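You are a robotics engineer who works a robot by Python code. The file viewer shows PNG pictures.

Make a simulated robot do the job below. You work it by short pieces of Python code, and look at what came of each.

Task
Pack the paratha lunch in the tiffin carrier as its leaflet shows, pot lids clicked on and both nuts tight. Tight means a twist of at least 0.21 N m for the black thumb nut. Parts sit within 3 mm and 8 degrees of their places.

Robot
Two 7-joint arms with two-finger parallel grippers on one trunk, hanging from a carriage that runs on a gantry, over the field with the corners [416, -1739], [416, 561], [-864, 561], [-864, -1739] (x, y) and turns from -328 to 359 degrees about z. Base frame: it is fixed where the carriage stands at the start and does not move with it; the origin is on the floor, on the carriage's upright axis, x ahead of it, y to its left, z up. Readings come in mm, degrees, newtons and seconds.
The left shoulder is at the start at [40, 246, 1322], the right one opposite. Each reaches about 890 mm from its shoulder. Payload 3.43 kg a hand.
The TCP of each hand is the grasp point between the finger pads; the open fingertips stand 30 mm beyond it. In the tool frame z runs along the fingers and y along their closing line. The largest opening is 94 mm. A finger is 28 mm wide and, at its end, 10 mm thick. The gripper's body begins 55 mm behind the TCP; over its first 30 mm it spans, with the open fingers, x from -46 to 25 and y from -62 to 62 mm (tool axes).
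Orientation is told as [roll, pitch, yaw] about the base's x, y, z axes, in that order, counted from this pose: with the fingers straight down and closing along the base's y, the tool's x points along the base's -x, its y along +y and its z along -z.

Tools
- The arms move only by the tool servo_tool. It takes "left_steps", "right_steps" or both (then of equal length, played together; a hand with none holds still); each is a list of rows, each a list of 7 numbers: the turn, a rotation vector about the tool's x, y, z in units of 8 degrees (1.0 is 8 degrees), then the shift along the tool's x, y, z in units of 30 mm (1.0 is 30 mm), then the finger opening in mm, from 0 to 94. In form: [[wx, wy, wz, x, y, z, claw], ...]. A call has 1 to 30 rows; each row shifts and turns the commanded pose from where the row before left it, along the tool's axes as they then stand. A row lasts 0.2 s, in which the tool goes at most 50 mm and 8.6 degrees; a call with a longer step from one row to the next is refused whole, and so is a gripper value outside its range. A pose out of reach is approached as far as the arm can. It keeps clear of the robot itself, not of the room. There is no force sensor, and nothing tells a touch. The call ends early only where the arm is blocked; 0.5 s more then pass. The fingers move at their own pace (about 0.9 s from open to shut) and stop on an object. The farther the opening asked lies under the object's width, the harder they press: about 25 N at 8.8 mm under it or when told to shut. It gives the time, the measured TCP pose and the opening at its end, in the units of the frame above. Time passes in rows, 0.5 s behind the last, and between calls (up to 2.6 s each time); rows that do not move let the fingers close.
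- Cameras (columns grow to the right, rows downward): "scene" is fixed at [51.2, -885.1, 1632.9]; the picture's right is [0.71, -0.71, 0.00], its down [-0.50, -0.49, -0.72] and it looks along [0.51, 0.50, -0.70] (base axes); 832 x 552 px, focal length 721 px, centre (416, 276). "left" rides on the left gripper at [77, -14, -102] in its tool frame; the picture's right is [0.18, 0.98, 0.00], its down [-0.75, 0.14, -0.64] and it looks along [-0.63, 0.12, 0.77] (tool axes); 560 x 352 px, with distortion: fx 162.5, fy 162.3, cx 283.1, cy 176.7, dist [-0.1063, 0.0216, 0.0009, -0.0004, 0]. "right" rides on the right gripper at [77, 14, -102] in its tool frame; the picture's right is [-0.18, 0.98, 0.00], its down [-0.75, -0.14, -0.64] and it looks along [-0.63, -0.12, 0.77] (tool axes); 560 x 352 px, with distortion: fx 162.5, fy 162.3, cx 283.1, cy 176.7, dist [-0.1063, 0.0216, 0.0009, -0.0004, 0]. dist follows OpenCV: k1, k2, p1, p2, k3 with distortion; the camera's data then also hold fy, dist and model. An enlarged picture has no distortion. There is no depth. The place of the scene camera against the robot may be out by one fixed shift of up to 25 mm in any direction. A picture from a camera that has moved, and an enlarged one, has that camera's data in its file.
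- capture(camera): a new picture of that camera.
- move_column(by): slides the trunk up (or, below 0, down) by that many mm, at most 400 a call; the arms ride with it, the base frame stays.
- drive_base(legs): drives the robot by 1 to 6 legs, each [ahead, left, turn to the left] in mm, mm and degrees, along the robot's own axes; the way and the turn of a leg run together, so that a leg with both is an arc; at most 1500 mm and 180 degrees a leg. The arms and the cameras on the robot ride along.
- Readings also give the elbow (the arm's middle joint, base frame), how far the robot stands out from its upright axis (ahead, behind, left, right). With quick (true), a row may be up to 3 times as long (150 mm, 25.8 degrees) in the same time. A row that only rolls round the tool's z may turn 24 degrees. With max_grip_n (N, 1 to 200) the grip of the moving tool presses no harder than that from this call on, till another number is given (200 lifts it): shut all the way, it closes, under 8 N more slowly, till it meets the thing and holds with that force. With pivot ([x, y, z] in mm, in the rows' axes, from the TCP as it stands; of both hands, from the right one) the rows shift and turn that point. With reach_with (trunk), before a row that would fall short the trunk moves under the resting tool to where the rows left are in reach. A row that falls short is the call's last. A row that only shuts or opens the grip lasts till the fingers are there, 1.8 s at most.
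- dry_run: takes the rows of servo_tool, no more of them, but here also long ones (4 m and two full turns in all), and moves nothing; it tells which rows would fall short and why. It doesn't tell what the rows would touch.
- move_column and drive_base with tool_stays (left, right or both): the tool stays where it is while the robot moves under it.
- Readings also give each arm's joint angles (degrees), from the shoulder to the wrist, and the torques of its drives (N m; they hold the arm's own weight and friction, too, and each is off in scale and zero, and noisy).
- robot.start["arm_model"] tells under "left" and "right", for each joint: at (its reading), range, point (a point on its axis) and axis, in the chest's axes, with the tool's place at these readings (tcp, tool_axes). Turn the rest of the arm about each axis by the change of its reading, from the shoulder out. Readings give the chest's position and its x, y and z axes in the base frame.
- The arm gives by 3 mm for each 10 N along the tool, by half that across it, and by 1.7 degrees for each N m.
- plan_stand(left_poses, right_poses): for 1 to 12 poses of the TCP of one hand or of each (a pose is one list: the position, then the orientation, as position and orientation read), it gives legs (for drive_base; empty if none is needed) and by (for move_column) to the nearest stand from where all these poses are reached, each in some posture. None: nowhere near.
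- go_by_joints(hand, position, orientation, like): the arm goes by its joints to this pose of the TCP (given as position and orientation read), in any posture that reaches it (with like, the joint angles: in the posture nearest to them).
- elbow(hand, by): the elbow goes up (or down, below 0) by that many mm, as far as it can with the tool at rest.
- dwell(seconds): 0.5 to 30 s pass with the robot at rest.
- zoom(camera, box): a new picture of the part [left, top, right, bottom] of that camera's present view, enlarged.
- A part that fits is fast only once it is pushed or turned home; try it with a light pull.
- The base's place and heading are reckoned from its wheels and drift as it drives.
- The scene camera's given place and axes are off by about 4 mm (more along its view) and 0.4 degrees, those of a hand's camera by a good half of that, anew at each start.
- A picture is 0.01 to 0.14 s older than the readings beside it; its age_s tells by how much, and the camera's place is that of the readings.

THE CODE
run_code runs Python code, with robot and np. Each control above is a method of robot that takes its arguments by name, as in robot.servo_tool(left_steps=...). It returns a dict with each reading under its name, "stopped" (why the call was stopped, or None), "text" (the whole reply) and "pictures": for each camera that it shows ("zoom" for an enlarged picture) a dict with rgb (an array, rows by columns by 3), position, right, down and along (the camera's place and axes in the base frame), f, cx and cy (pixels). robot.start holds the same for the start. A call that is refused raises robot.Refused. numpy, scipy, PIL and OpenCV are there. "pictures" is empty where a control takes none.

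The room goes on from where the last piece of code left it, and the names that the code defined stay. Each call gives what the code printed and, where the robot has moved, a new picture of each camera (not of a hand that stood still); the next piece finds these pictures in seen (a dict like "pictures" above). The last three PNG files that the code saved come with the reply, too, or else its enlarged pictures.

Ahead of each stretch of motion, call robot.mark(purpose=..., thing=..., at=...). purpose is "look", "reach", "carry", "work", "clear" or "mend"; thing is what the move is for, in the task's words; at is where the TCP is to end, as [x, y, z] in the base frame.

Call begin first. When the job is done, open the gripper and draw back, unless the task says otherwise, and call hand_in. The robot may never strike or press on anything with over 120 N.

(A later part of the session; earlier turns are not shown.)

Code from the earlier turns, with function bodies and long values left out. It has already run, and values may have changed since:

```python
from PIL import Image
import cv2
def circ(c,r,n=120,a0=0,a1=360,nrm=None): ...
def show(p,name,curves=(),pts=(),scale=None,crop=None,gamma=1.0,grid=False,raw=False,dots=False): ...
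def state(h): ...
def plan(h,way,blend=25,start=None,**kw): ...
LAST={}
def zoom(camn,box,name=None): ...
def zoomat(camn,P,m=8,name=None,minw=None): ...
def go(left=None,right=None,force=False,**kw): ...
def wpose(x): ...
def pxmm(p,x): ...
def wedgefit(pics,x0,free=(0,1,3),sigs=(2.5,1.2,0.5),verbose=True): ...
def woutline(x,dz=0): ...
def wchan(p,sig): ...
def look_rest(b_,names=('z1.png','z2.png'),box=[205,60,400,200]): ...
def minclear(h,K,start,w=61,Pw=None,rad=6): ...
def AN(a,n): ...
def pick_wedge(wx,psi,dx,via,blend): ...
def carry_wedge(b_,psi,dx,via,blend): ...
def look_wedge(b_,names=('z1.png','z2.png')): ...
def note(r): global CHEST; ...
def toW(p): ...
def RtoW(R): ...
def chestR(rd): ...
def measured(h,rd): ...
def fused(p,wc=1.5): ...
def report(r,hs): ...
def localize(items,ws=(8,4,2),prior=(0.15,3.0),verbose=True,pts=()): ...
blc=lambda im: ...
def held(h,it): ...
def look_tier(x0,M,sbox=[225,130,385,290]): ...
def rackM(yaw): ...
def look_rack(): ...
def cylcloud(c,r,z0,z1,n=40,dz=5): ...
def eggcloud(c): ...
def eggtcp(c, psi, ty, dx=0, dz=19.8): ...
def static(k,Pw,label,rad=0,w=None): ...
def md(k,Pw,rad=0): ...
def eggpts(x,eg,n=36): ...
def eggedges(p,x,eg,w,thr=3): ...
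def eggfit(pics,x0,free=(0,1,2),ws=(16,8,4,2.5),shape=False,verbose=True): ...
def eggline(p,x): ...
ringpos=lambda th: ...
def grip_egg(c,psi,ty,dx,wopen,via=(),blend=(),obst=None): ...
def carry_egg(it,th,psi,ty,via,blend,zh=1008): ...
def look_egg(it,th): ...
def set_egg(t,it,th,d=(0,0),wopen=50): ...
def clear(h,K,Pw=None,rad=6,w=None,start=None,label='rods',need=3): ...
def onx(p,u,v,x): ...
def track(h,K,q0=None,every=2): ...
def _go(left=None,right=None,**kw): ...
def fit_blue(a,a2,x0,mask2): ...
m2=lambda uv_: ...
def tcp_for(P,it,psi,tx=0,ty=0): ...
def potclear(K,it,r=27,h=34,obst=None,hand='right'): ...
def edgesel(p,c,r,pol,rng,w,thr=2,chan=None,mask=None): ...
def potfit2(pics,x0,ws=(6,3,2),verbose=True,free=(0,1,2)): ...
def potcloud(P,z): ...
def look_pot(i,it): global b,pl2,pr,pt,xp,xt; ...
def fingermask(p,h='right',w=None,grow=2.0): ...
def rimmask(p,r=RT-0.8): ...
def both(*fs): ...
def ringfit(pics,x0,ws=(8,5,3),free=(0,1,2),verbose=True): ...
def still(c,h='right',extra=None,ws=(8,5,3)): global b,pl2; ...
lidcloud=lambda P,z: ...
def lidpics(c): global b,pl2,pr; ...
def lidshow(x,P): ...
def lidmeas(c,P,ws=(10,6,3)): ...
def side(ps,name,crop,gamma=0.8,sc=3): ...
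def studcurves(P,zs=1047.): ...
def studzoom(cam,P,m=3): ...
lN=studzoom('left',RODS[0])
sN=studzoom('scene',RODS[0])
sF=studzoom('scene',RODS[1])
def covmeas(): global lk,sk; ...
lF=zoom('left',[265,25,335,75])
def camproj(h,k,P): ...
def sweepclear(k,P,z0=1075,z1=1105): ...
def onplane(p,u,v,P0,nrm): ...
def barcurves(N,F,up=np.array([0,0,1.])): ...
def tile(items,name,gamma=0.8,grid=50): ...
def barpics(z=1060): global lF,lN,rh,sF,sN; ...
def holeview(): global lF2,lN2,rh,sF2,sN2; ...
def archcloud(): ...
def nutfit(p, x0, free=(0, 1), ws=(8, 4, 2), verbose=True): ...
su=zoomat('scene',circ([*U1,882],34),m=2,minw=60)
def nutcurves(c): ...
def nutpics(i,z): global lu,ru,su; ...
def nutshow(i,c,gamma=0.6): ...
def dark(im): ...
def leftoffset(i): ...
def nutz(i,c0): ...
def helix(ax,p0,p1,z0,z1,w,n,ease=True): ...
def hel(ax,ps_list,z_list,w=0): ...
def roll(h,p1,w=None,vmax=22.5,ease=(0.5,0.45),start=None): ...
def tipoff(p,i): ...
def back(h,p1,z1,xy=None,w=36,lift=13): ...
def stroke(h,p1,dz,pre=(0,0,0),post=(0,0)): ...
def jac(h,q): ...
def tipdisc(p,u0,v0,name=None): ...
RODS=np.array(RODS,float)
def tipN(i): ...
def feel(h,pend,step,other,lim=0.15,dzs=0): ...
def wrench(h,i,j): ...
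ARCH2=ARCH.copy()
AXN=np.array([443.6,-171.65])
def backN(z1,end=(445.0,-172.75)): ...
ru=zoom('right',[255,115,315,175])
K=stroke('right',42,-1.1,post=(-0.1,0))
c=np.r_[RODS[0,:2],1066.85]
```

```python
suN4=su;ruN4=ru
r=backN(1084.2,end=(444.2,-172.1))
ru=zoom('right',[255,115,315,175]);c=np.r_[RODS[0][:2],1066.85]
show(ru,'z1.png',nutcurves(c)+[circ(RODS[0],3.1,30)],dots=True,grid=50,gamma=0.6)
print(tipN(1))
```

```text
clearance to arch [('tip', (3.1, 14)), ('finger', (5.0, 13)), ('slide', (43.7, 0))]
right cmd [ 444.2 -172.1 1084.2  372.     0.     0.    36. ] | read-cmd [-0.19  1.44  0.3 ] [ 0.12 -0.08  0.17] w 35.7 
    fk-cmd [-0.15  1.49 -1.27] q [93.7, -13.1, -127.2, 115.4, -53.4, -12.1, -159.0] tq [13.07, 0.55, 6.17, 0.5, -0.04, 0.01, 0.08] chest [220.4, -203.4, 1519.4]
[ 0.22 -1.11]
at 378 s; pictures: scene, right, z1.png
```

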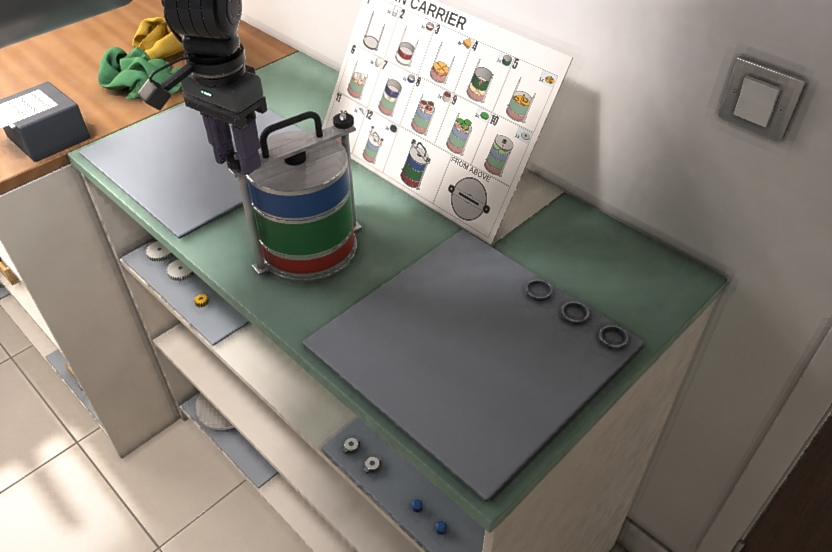

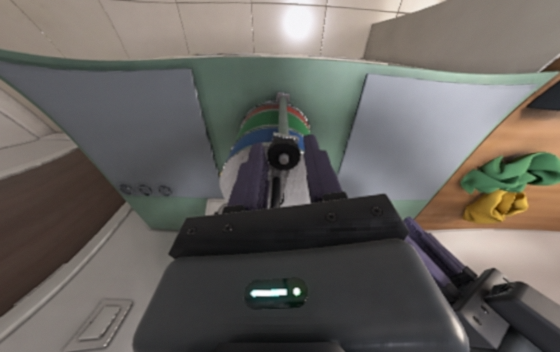

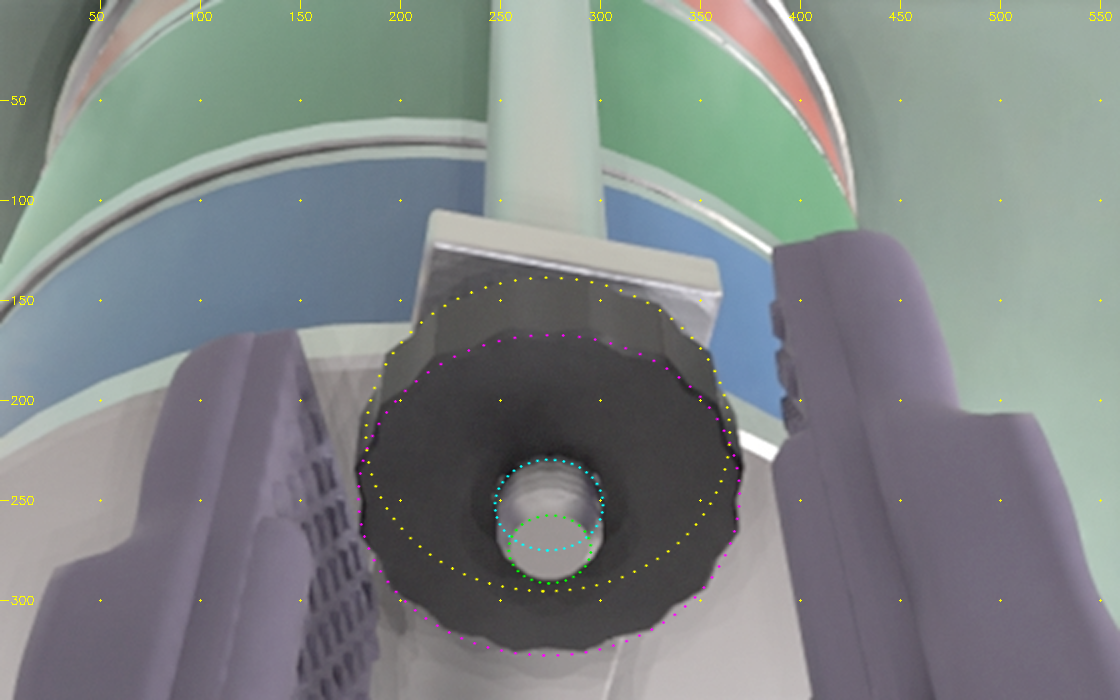

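```python
d0=tipN(1)
K=stroke('right',190,-0.5,pre=(0.45,-0.65,0),post=(-0.4,0.4))
robot.mark(purpose='work',thing='black thumb nut',at=K[-1,:3].tolist())
r=go(right=K);d=tipN(1);print(d0,d)
ru_a=zoom('right',[255,115,315,175])
if d is not None and np.hypot(*(d-d0))<2.5:
    s=state('right');K=np.repeat(s[None],3,0);K[:,3]=[178,158,136]
    r=go(right=K);d=tipN(1);print(d)
    ru_b=zoom('right',[255,115,315,175])
    if d is not None and np.hypot(*(d-d0))<3.5:
        s=state('right');K=np.repeat(s[None],5,0);K[:,3]=[125,105,84,63,42]
        r=go(right=K);d=tipN(1);print(d)
nutpics(0,1070)
c=np.r_[RODS[0,:2],1066.3];print(c)
nutshow(0,c)
```

```text
right cmd [ 444.25 -172.35 1083.7   190.      0.      0.      0.  ] | read-cmd [ 1.56  1.89 -0.1 ] [ 0.12 -0.08 -0.33] w 28.6 
    fk-cmd [ 1.6  -0.15  0.52] q [79.8, -4.2, -116.0, 113.4, -70.4, -19.5, 16.7] tq [12.62, -0.94, 7.13, 1.31, 0.01, 0.08, 0.16] chest [220.4, -205.0, 1521.2]
[ 0.22 -1.12] [ 0.19 -1.11]
right cmd [ 444.25 -172.35 1083.7   136.      0.      0.      0.  ] | read-cmd [0.16 0.99 1.  ] [-0.14 -0.14  0.07] w 29.1 
    fk-cmd [-1.1   0.56  0.07] q [80.5, -4.7, -116.1, 113.7, -70.5, -18.6, 71.2] tq [13.15, -2.05, 8.32, 1.2, 0.59, -0.18, 0.21] chest [219.2, -203.5, 1518.1]
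[ 0.13 -1.11]
right cmd [ 444.25 -172.35 1083.7    42.      0.      0.      0.  ] | read-cmd [0.26 1.49 1.8 ] [ 0.13 -0.15  0.07] w 29.1 
    fk-cmd [0.88 1.91 0.39] q [79.2, -4.0, -115.5, 113.3, -71.2, -19.8, 164.3] tq [13.42, 0.08, 6.1, 1.33, -0.45, -0.08, 0.12] chest [220.1, -202.9, 1521.1]
[ 0.14 -1.15]
[ 443.75 -171.8  1066.3 ]
at 384 s; pictures: scene, right, z1.png, z2.png, z3.png
```

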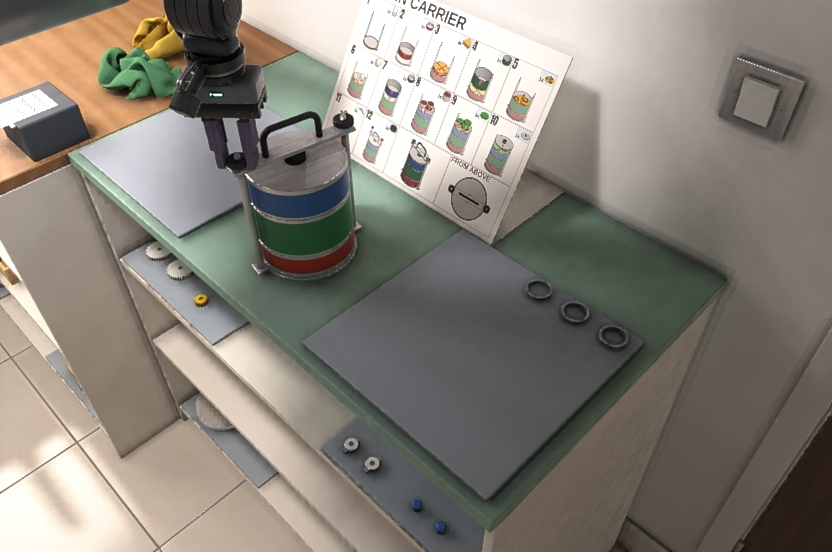

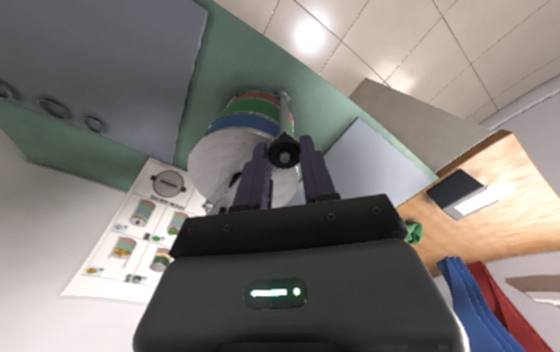

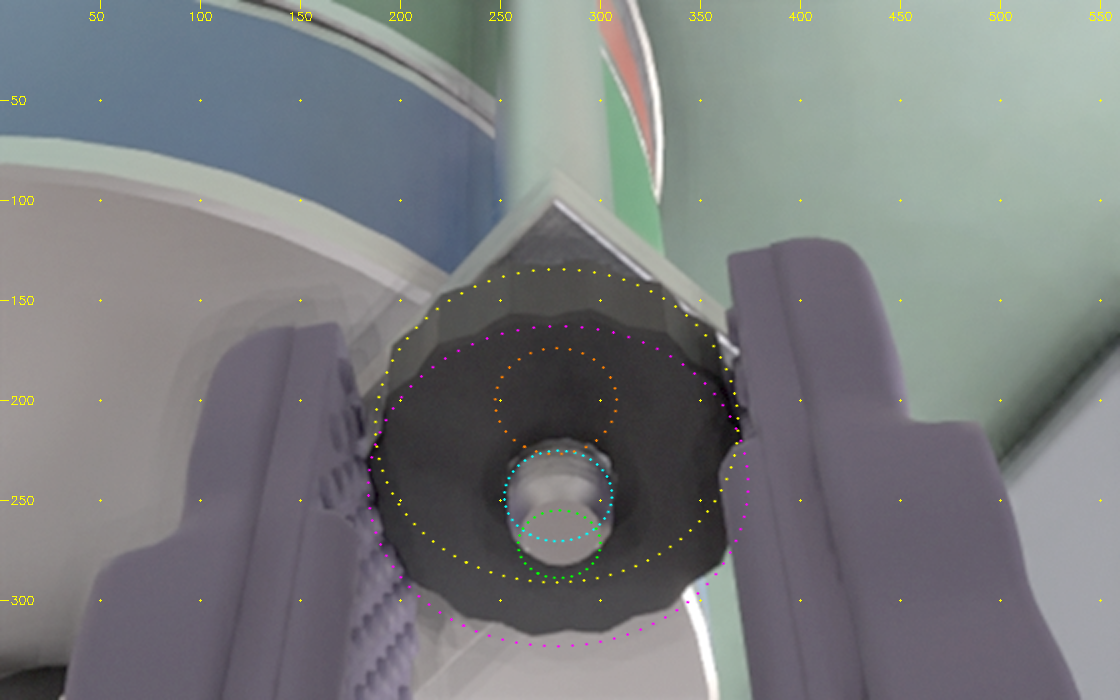

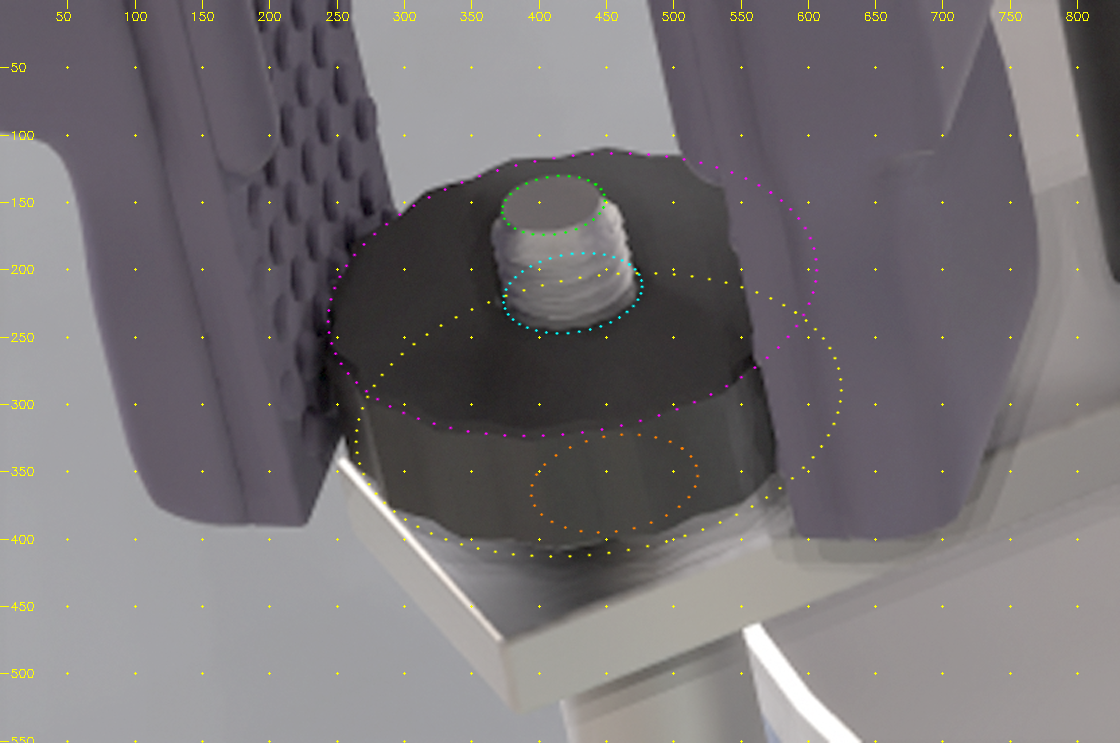

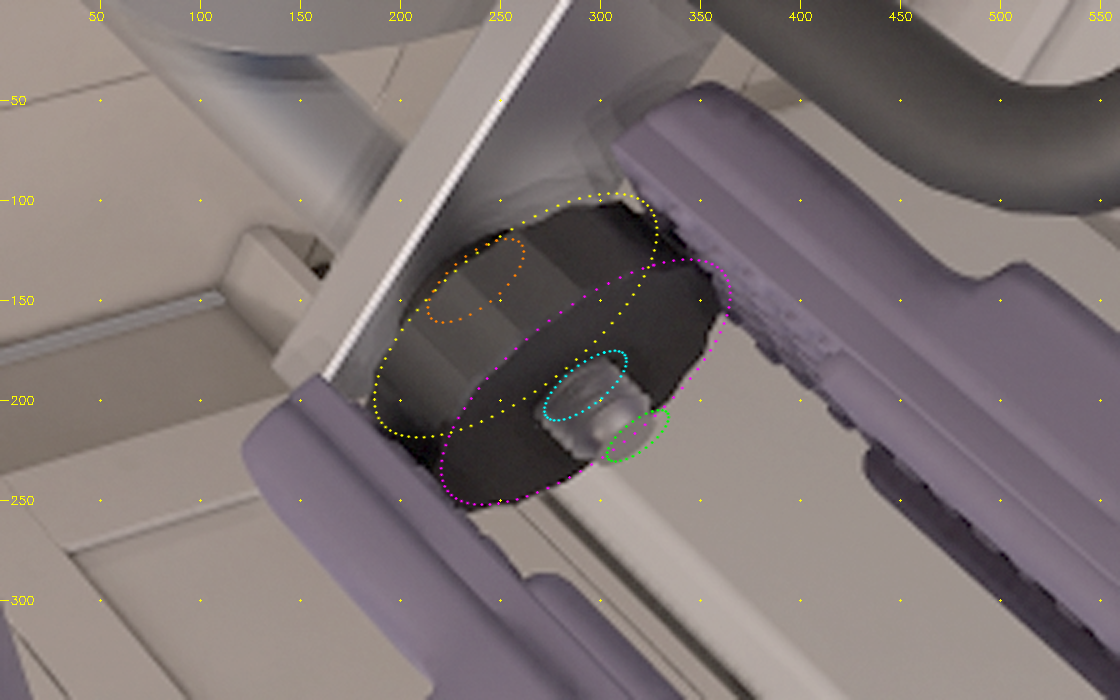

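```python
ru_c=ru;suN5=su
ims=[]
for p in (ruN4,ru_a,ru_b,ru_c):
    im=np.asarray(p['rgb'])[110:340,165:395].astype(np.float32);im=np.clip(255*(im/140)**0.6,0,255).astype(np.uint8)
    im=cv2.resize(im,None,fx=2.6,fy=2.6,interpolation=cv2.INTER_CUBIC)
    for u in range(180,395,20):
        x=int((u-165+0.5)*2.6);cv2.line(im,(x,0),(x,8),(255,255,0),1);cv2.putText(im,str(u),(x-12,20),0,0.4,(255,255,0),1);cv2.line(im,(x,im.shape[0]-8),(x,im.shape[0]),(255,255,0),1)
    cv2.putText(im,'psi %.0f'%p['cmd'][3],(10,50),0,0.7,(255,0,0),2);ims.append(im)
Image.fromarray(np.vstack([np.hstack(ims[:2]),np.hstack(ims[2:])])).save('z1.png')
```

```text
at 384 s; pictures: z1.png
```

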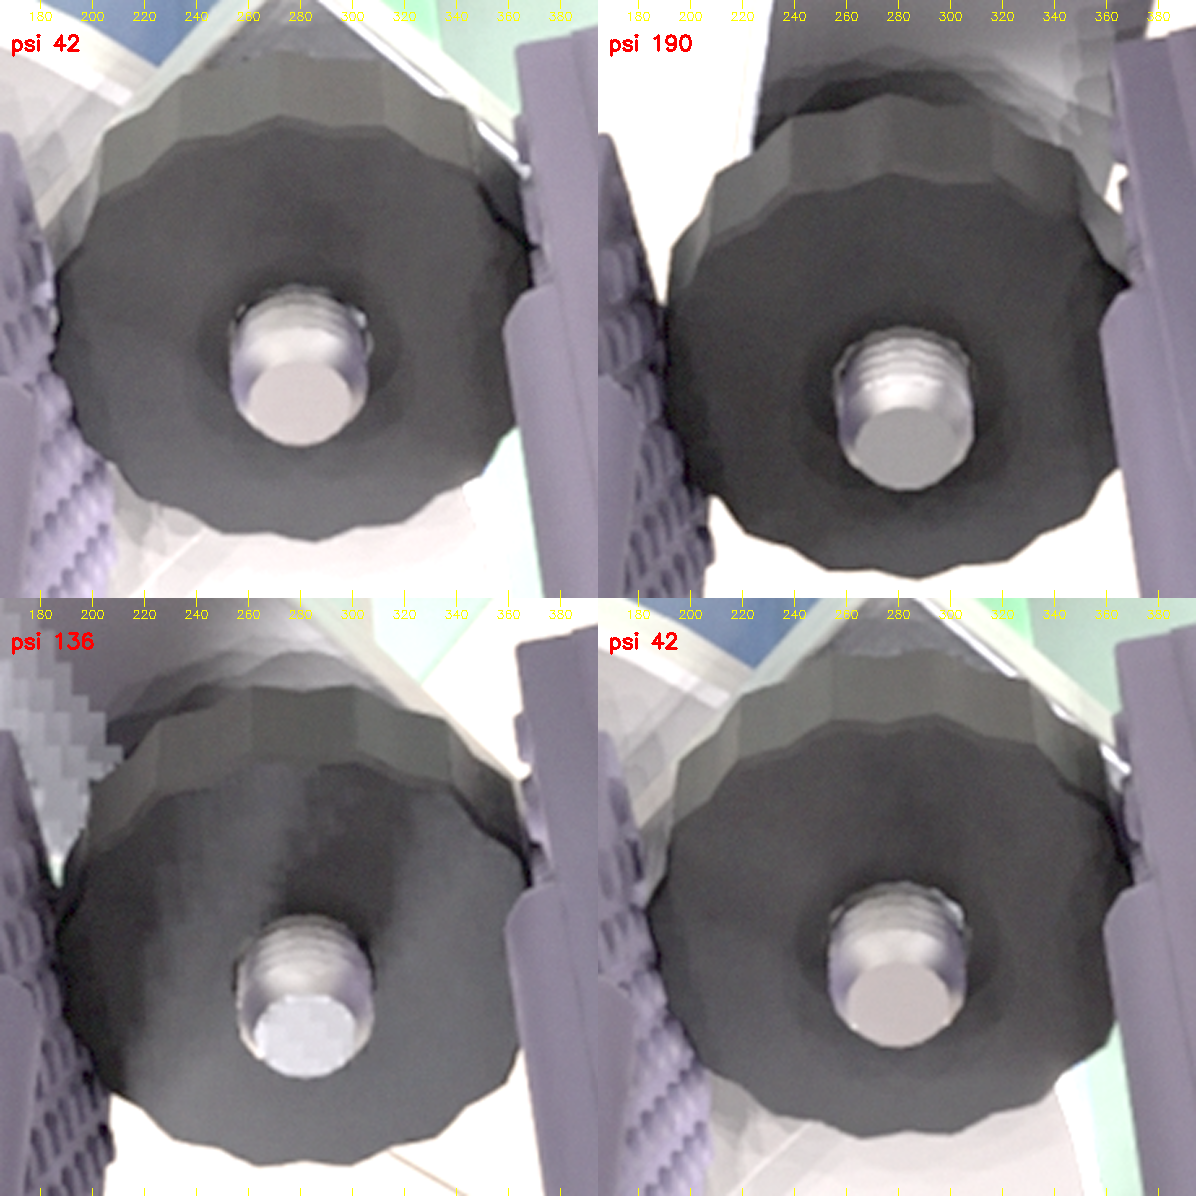

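```python
K=back('right',216,1083.2,xy=AXN+[0.1,-0.1])
clear('right',K,ARCH2,5,label='arch',need=1.5)
robot.mark(purpose='work',thing='black thumb nut',at=K[-1,:3].tolist())
r=go(right=K)
ru=zoom('right',[255,115,315,175]);c=np.r_[RODS[0][:2],1066.4]
show(ru,'z1.png',nutcurves(c)+[circ(RODS[0],3.1,30)],dots=True,grid=50,gamma=0.6)
su=zoomat('scene',np.vstack([circ([*RODS[0][:2],1074],18),circ([*RODS[0][:2],1044],14)]),m=1,minw=50)
show(su,'z2.png',nutcurves(c)+[circ(RODS[0],3.1,30)],dots=True,grid=50,gamma=0.6)
```

```text
clearance to arch [('tip', (3.0, 2)), ('finger', (4.6, 5)), ('slide', (43.4, 0))]
right cmd [ 443.7  -171.75 1083.2   216.      0.      0.     36.  ] | read-cmd [-0.59  1.09  1.6 ] [-0.08 -0.06 -0.13] w 36.0 
    fk-cmd [1.07 0.2  0.58] q [89.6, -10.0, -123.4, 115.0, -59.5, -13.8, -4.6] tq [12.52, 0.09, 6.08, 0.65, -0.05, -0.01, 0.06] chest [220.8, -204.3, 1517.5]
at 388 s; pictures: scene, right, z1.png, z2.png
```

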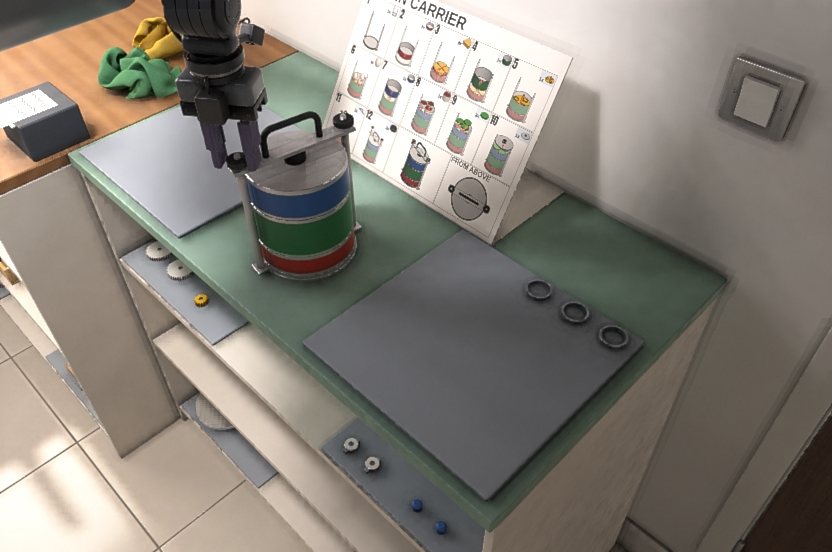

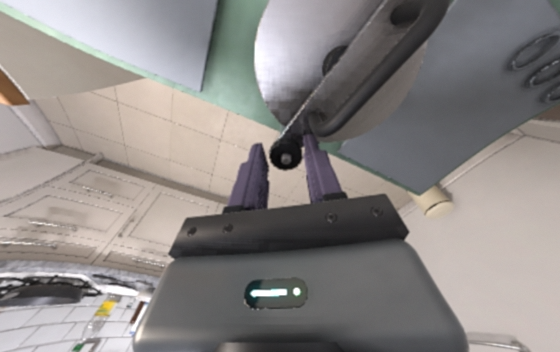

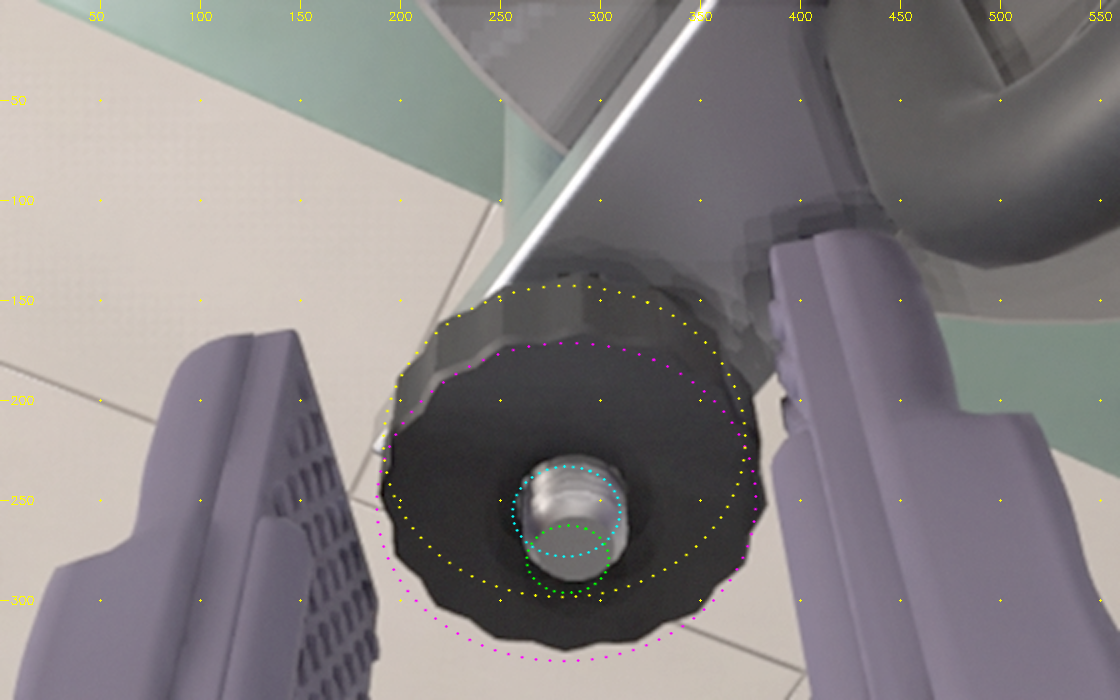

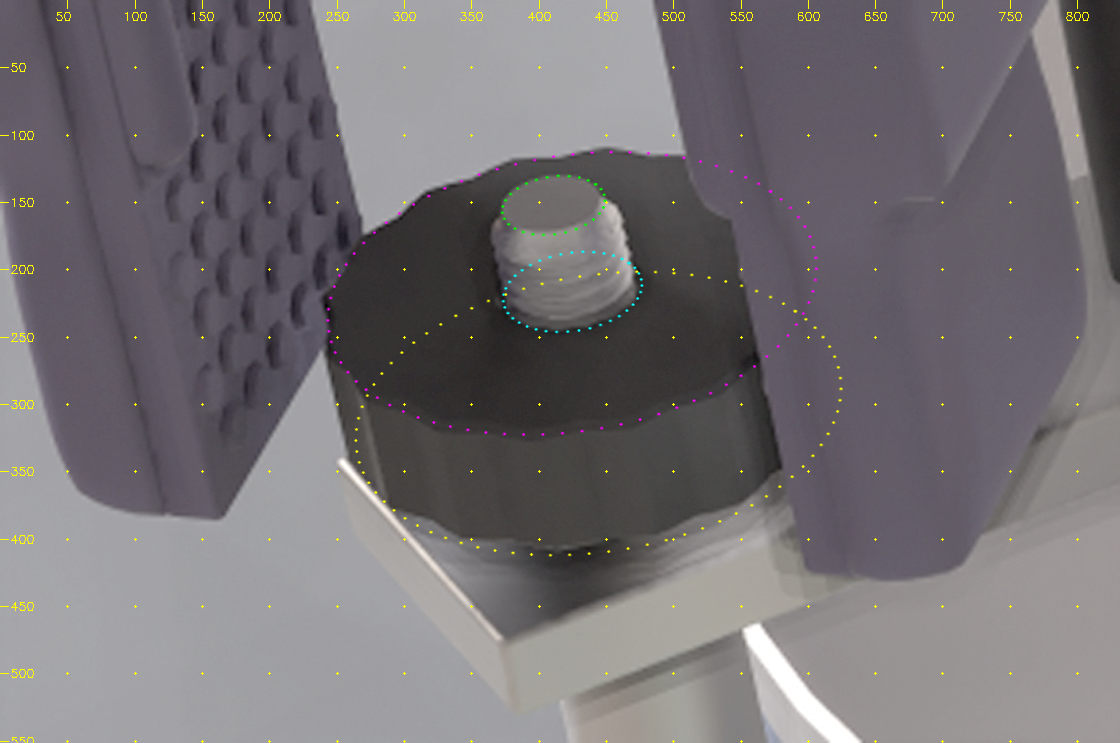

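```python
s=state('right');a=s.copy();a[:2]+=[0.4,-0.55];b=a.copy();b[6]=0;K=np.array([a,b,b,b,b]);K[3,3]=196;K[4,3]=172.5
robot.mark(purpose='work',thing='black thumb nut',at=K[-1,:3].tolist())
r=go(right=K);d=tipN(1);print(d);ru_d=zoom('right',[255,115,315,175])
if d is not None and np.hypot(*(d-d0))<3.5:
    s=state('right');K=np.array([s,s]);K[:,3]=[151,127.5]
    r=go(right=K)
    r=robot.dwell(seconds=0.5);note(r);print(LAST['right_joint torques'],LAST['right_width'],LAST['right_joint angles'][-1])
    print(tipN(1))
ru_e=zoom('right',[255,115,315,175])
def lobes(ps,name='z1.png'):
    ims=[]
    for p in ps:
        im=np.asarray(p['rgb'])[110:340,165:395].astype(np.float32);im=np.clip(255*(im/140)**0.6,0,255).astype(np.uint8)
        im=cv2.resize(im,None,fx=2.6,fy=2.6,interpolation=cv2.INTER_CUBIC)
        cv2.putText(im,'psi %.1f'%p['cmd'][3],(10,30),0,0.7,(255,0,0),2);ims.append(im)
    Image.fromarray(np.vstack([np.hstack(ims[:2]),np.hstack(ims[2:])])).save(name)
lobes([ru_c,ru,ru_d,ru_e])
```

```text
right cmd [ 444.1 -172.3 1083.2  172.5    0.     0.     0. ] | read-cmd [ 0.91 -0.16  1.5 ] [-0.11 -0.09  0.47] w 29.1 
    fk-cmd [0.33 0.46 1.16] q [84.2, -6.5, -119.0, 114.4, -66.0, -16.6, 35.7] tq [12.38, -0.15, 6.71, 1.11, 0.16, -0.11, 0.3] chest [220.8, -204.4, 1517.7]
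[ 0.13 -1.16]
right cmd [ 444.1 -172.3 1083.2  127.5    0.     0.     0. ] | read-cmd [ 0.41 -0.66  1.3 ] [0.02 0.14 0.07] w 29.1 
    fk-cmd [1.19 0.21 1.25] q [79.4, -4.0, -115.8, 113.4, -70.8, -19.4, 78.7] tq [13.53, -1.16, 7.1, 2.29, -0.04, -0.04, 0.14] chest [221.4, -203.3, 1522.0]
[13.4, -1.79, 6.87, 1.33, -0.14, 0.17, -0.02] 28.5 78.9
[ 0.05 -1.19]
at 391 s; pictures: scene, right, z1.png
```

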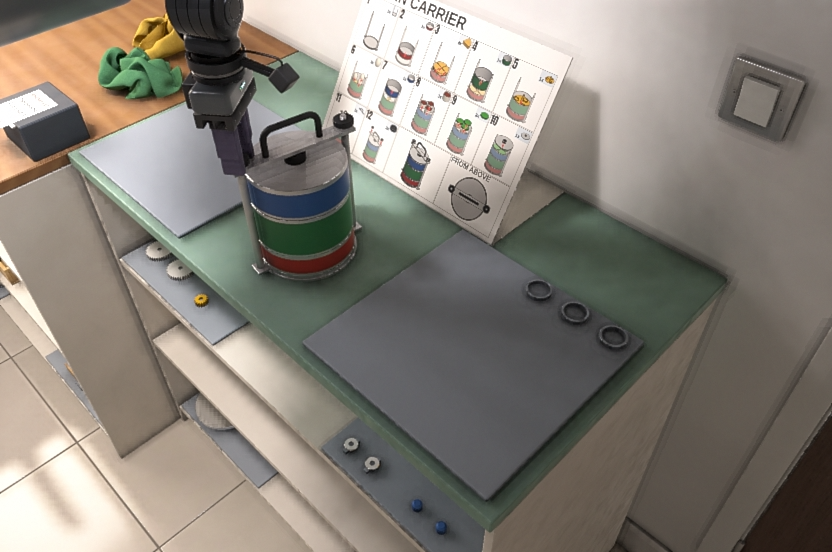

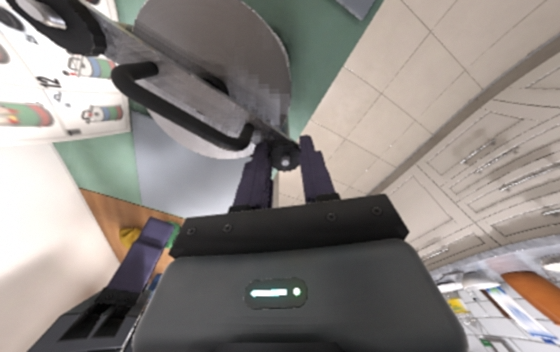

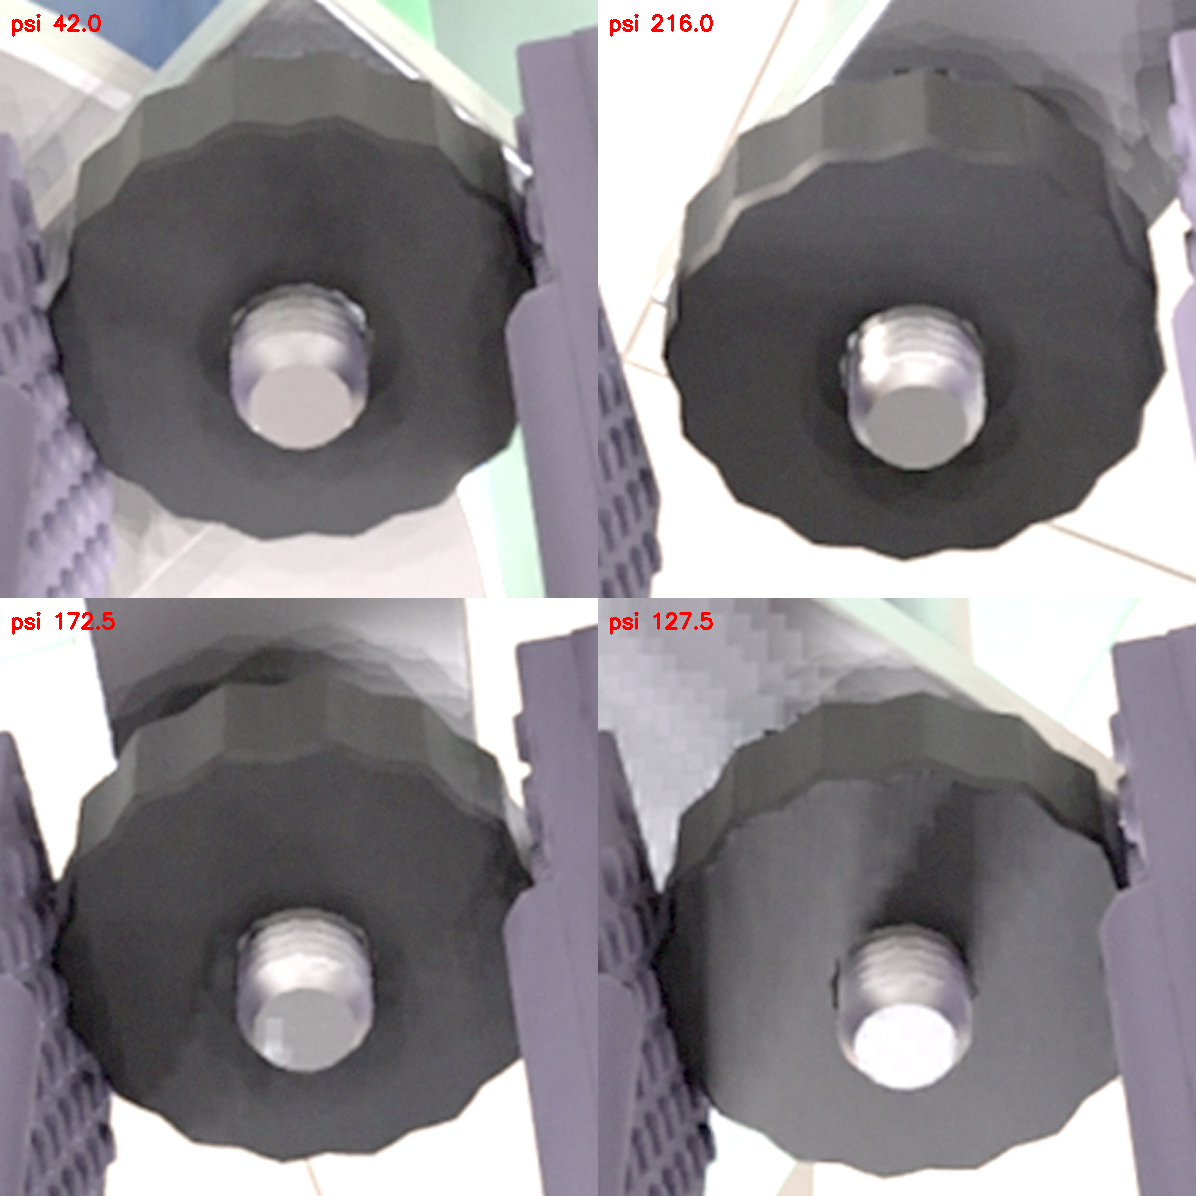

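```python
s=state('right');a=s.copy();a[6]=38
KR=np.vstack([a,plan('right',[(s[0],s[1],1125,127.5,40),(400,-152,1195,127.5,80)],blend=[14],start=a,v=30,v0=5,acc=8)])
sl=state('left')
KL=plan('left',[(525,60,1170,sl[3],-10,0,80)],n=len(KR),v=30)
print(len(KR),len(KL));track('right',KR,every=3);track('left',KL,every=4)
clear('right',KR,ARCH2,5,label='arch',need=3)
robot.mark(purpose='clear',thing='black thumb nut',at=KR[-1,:3].tolist())
r=go(left=KL,right=KR)
f1=zoom('scene',[195,95,395,290],'z1.png')
barpics(1052)
tile([(sN,[]),(sF,[]),(lN,[]),(lF,[])],'z2.png',grid=False)
f2=zoom('scene',[345,125,505,235],'z3.png')
```

```text
8 8
[444, -172, 1083, 128] [83, -6, -119, 114, -66, -18, 81] 0 17
[440, -171, 1130, 128] [92, -8, -117, 120, -65, -12, 87] 0 15
[405, -154, 1187, 128] [101, -13, -110, 126, -65, -4, 99] 0 10
[400, -152, 1195, 128] [103, -14, -109, 127, -65, -3, 101] 0 9
[544, -2, 1105, 172] [65, 63, -95, 123, -57, -9, -46] 0 21
[531, 39, 1148, 172] [79, 68, -103, 131, -64, -9, -40] 0 13
[525, 60, 1170, 172] [88, 70, -108, 135, -68, -9, -37] 0 9
clearance to arch [('tip', (9.5, 0)), ('finger', (9.7, 0)), ('slide', (44.0, 0))]
left cmd [ 525.     60.   1170.    171.55  -10.      0.     80.  ] | read-cmd [-0.67 -1.   -0.6 ] [-0.01 -0.1   0.12] w 80.1 
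    fk-cmd [-0.16 -1.17 -3.12] q [97.4, 68.5, -119.6, 134.7, -63.1, -7.9, -36.4] tq [10.05, -1.69, 4.79, 1.32, 0.39, 0.21, 0.0] chest [220.1, -203.8, 1520.1]
right cmd [ 400.  -152.  1195.   127.5    0.     0.    80. ] | read-cmd [ 0.22 -0.74  0.9 ] [ 0.18 -0.24 -0.33] w 79.9 
    fk-cmd [ 0.42 -0.33 -0.94] q [98.5, -12.6, -106.3, 126.6, -70.5, -4.2, 99.9] tq [11.83, 1.72, 6.43, -0.58, -0.03, 0.16, -0.07] chest [220.1, -203.8, 1520.1]
at 393 s; pictures: scene, right, left, z1.png, z2.png, z3.png
```

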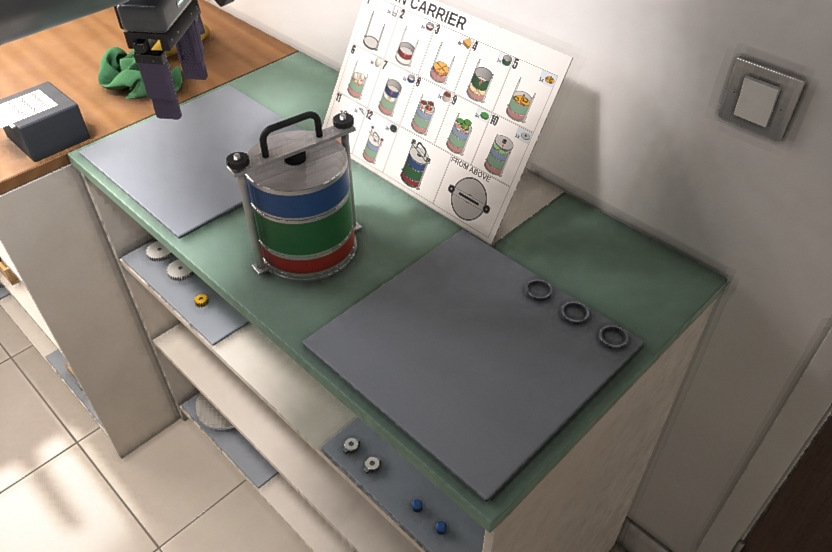

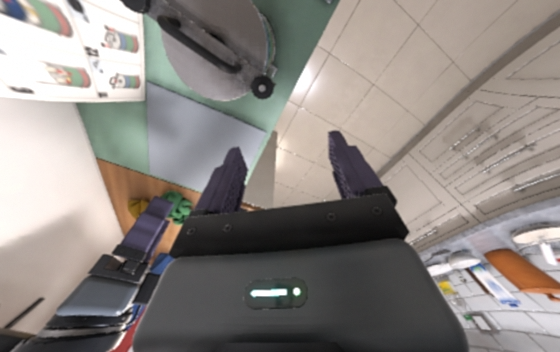

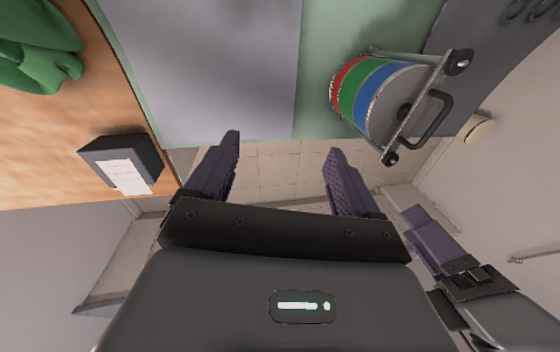

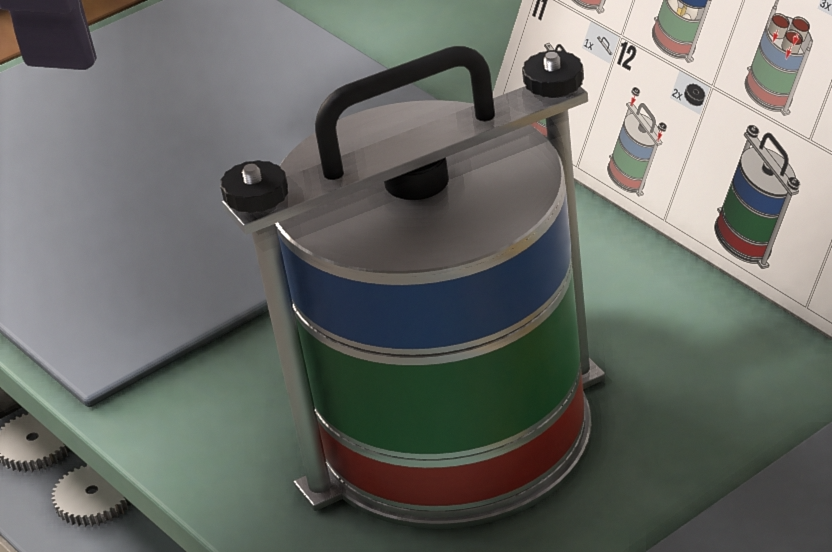

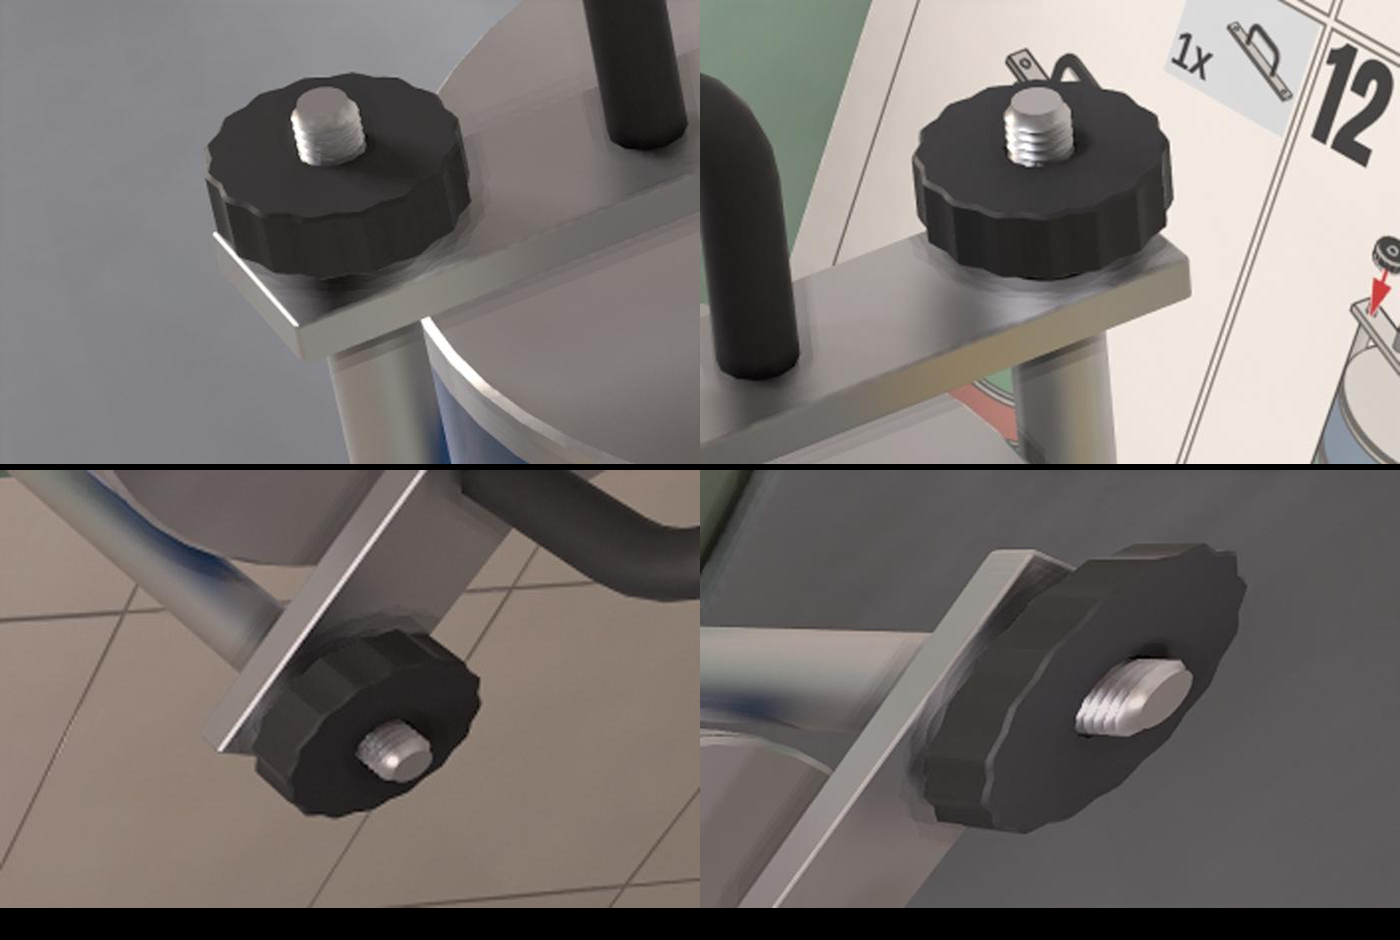

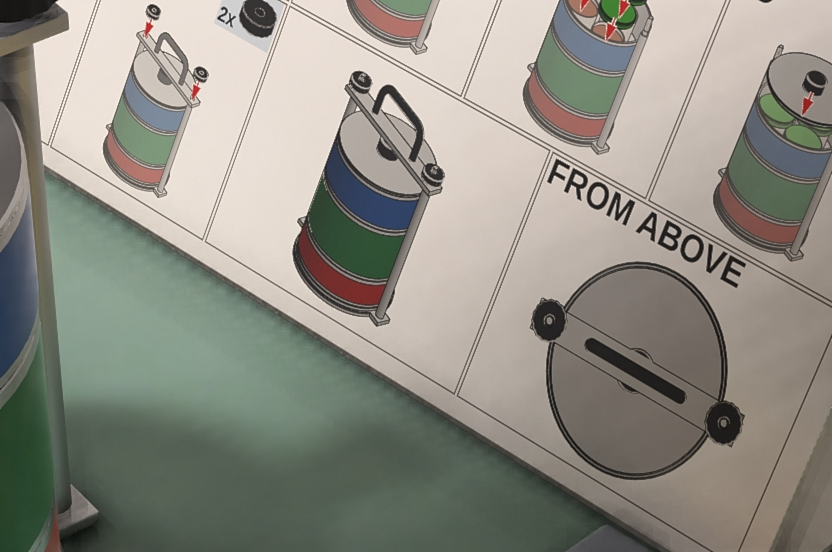

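Request:
hand_in()

```text
Handed in.
```

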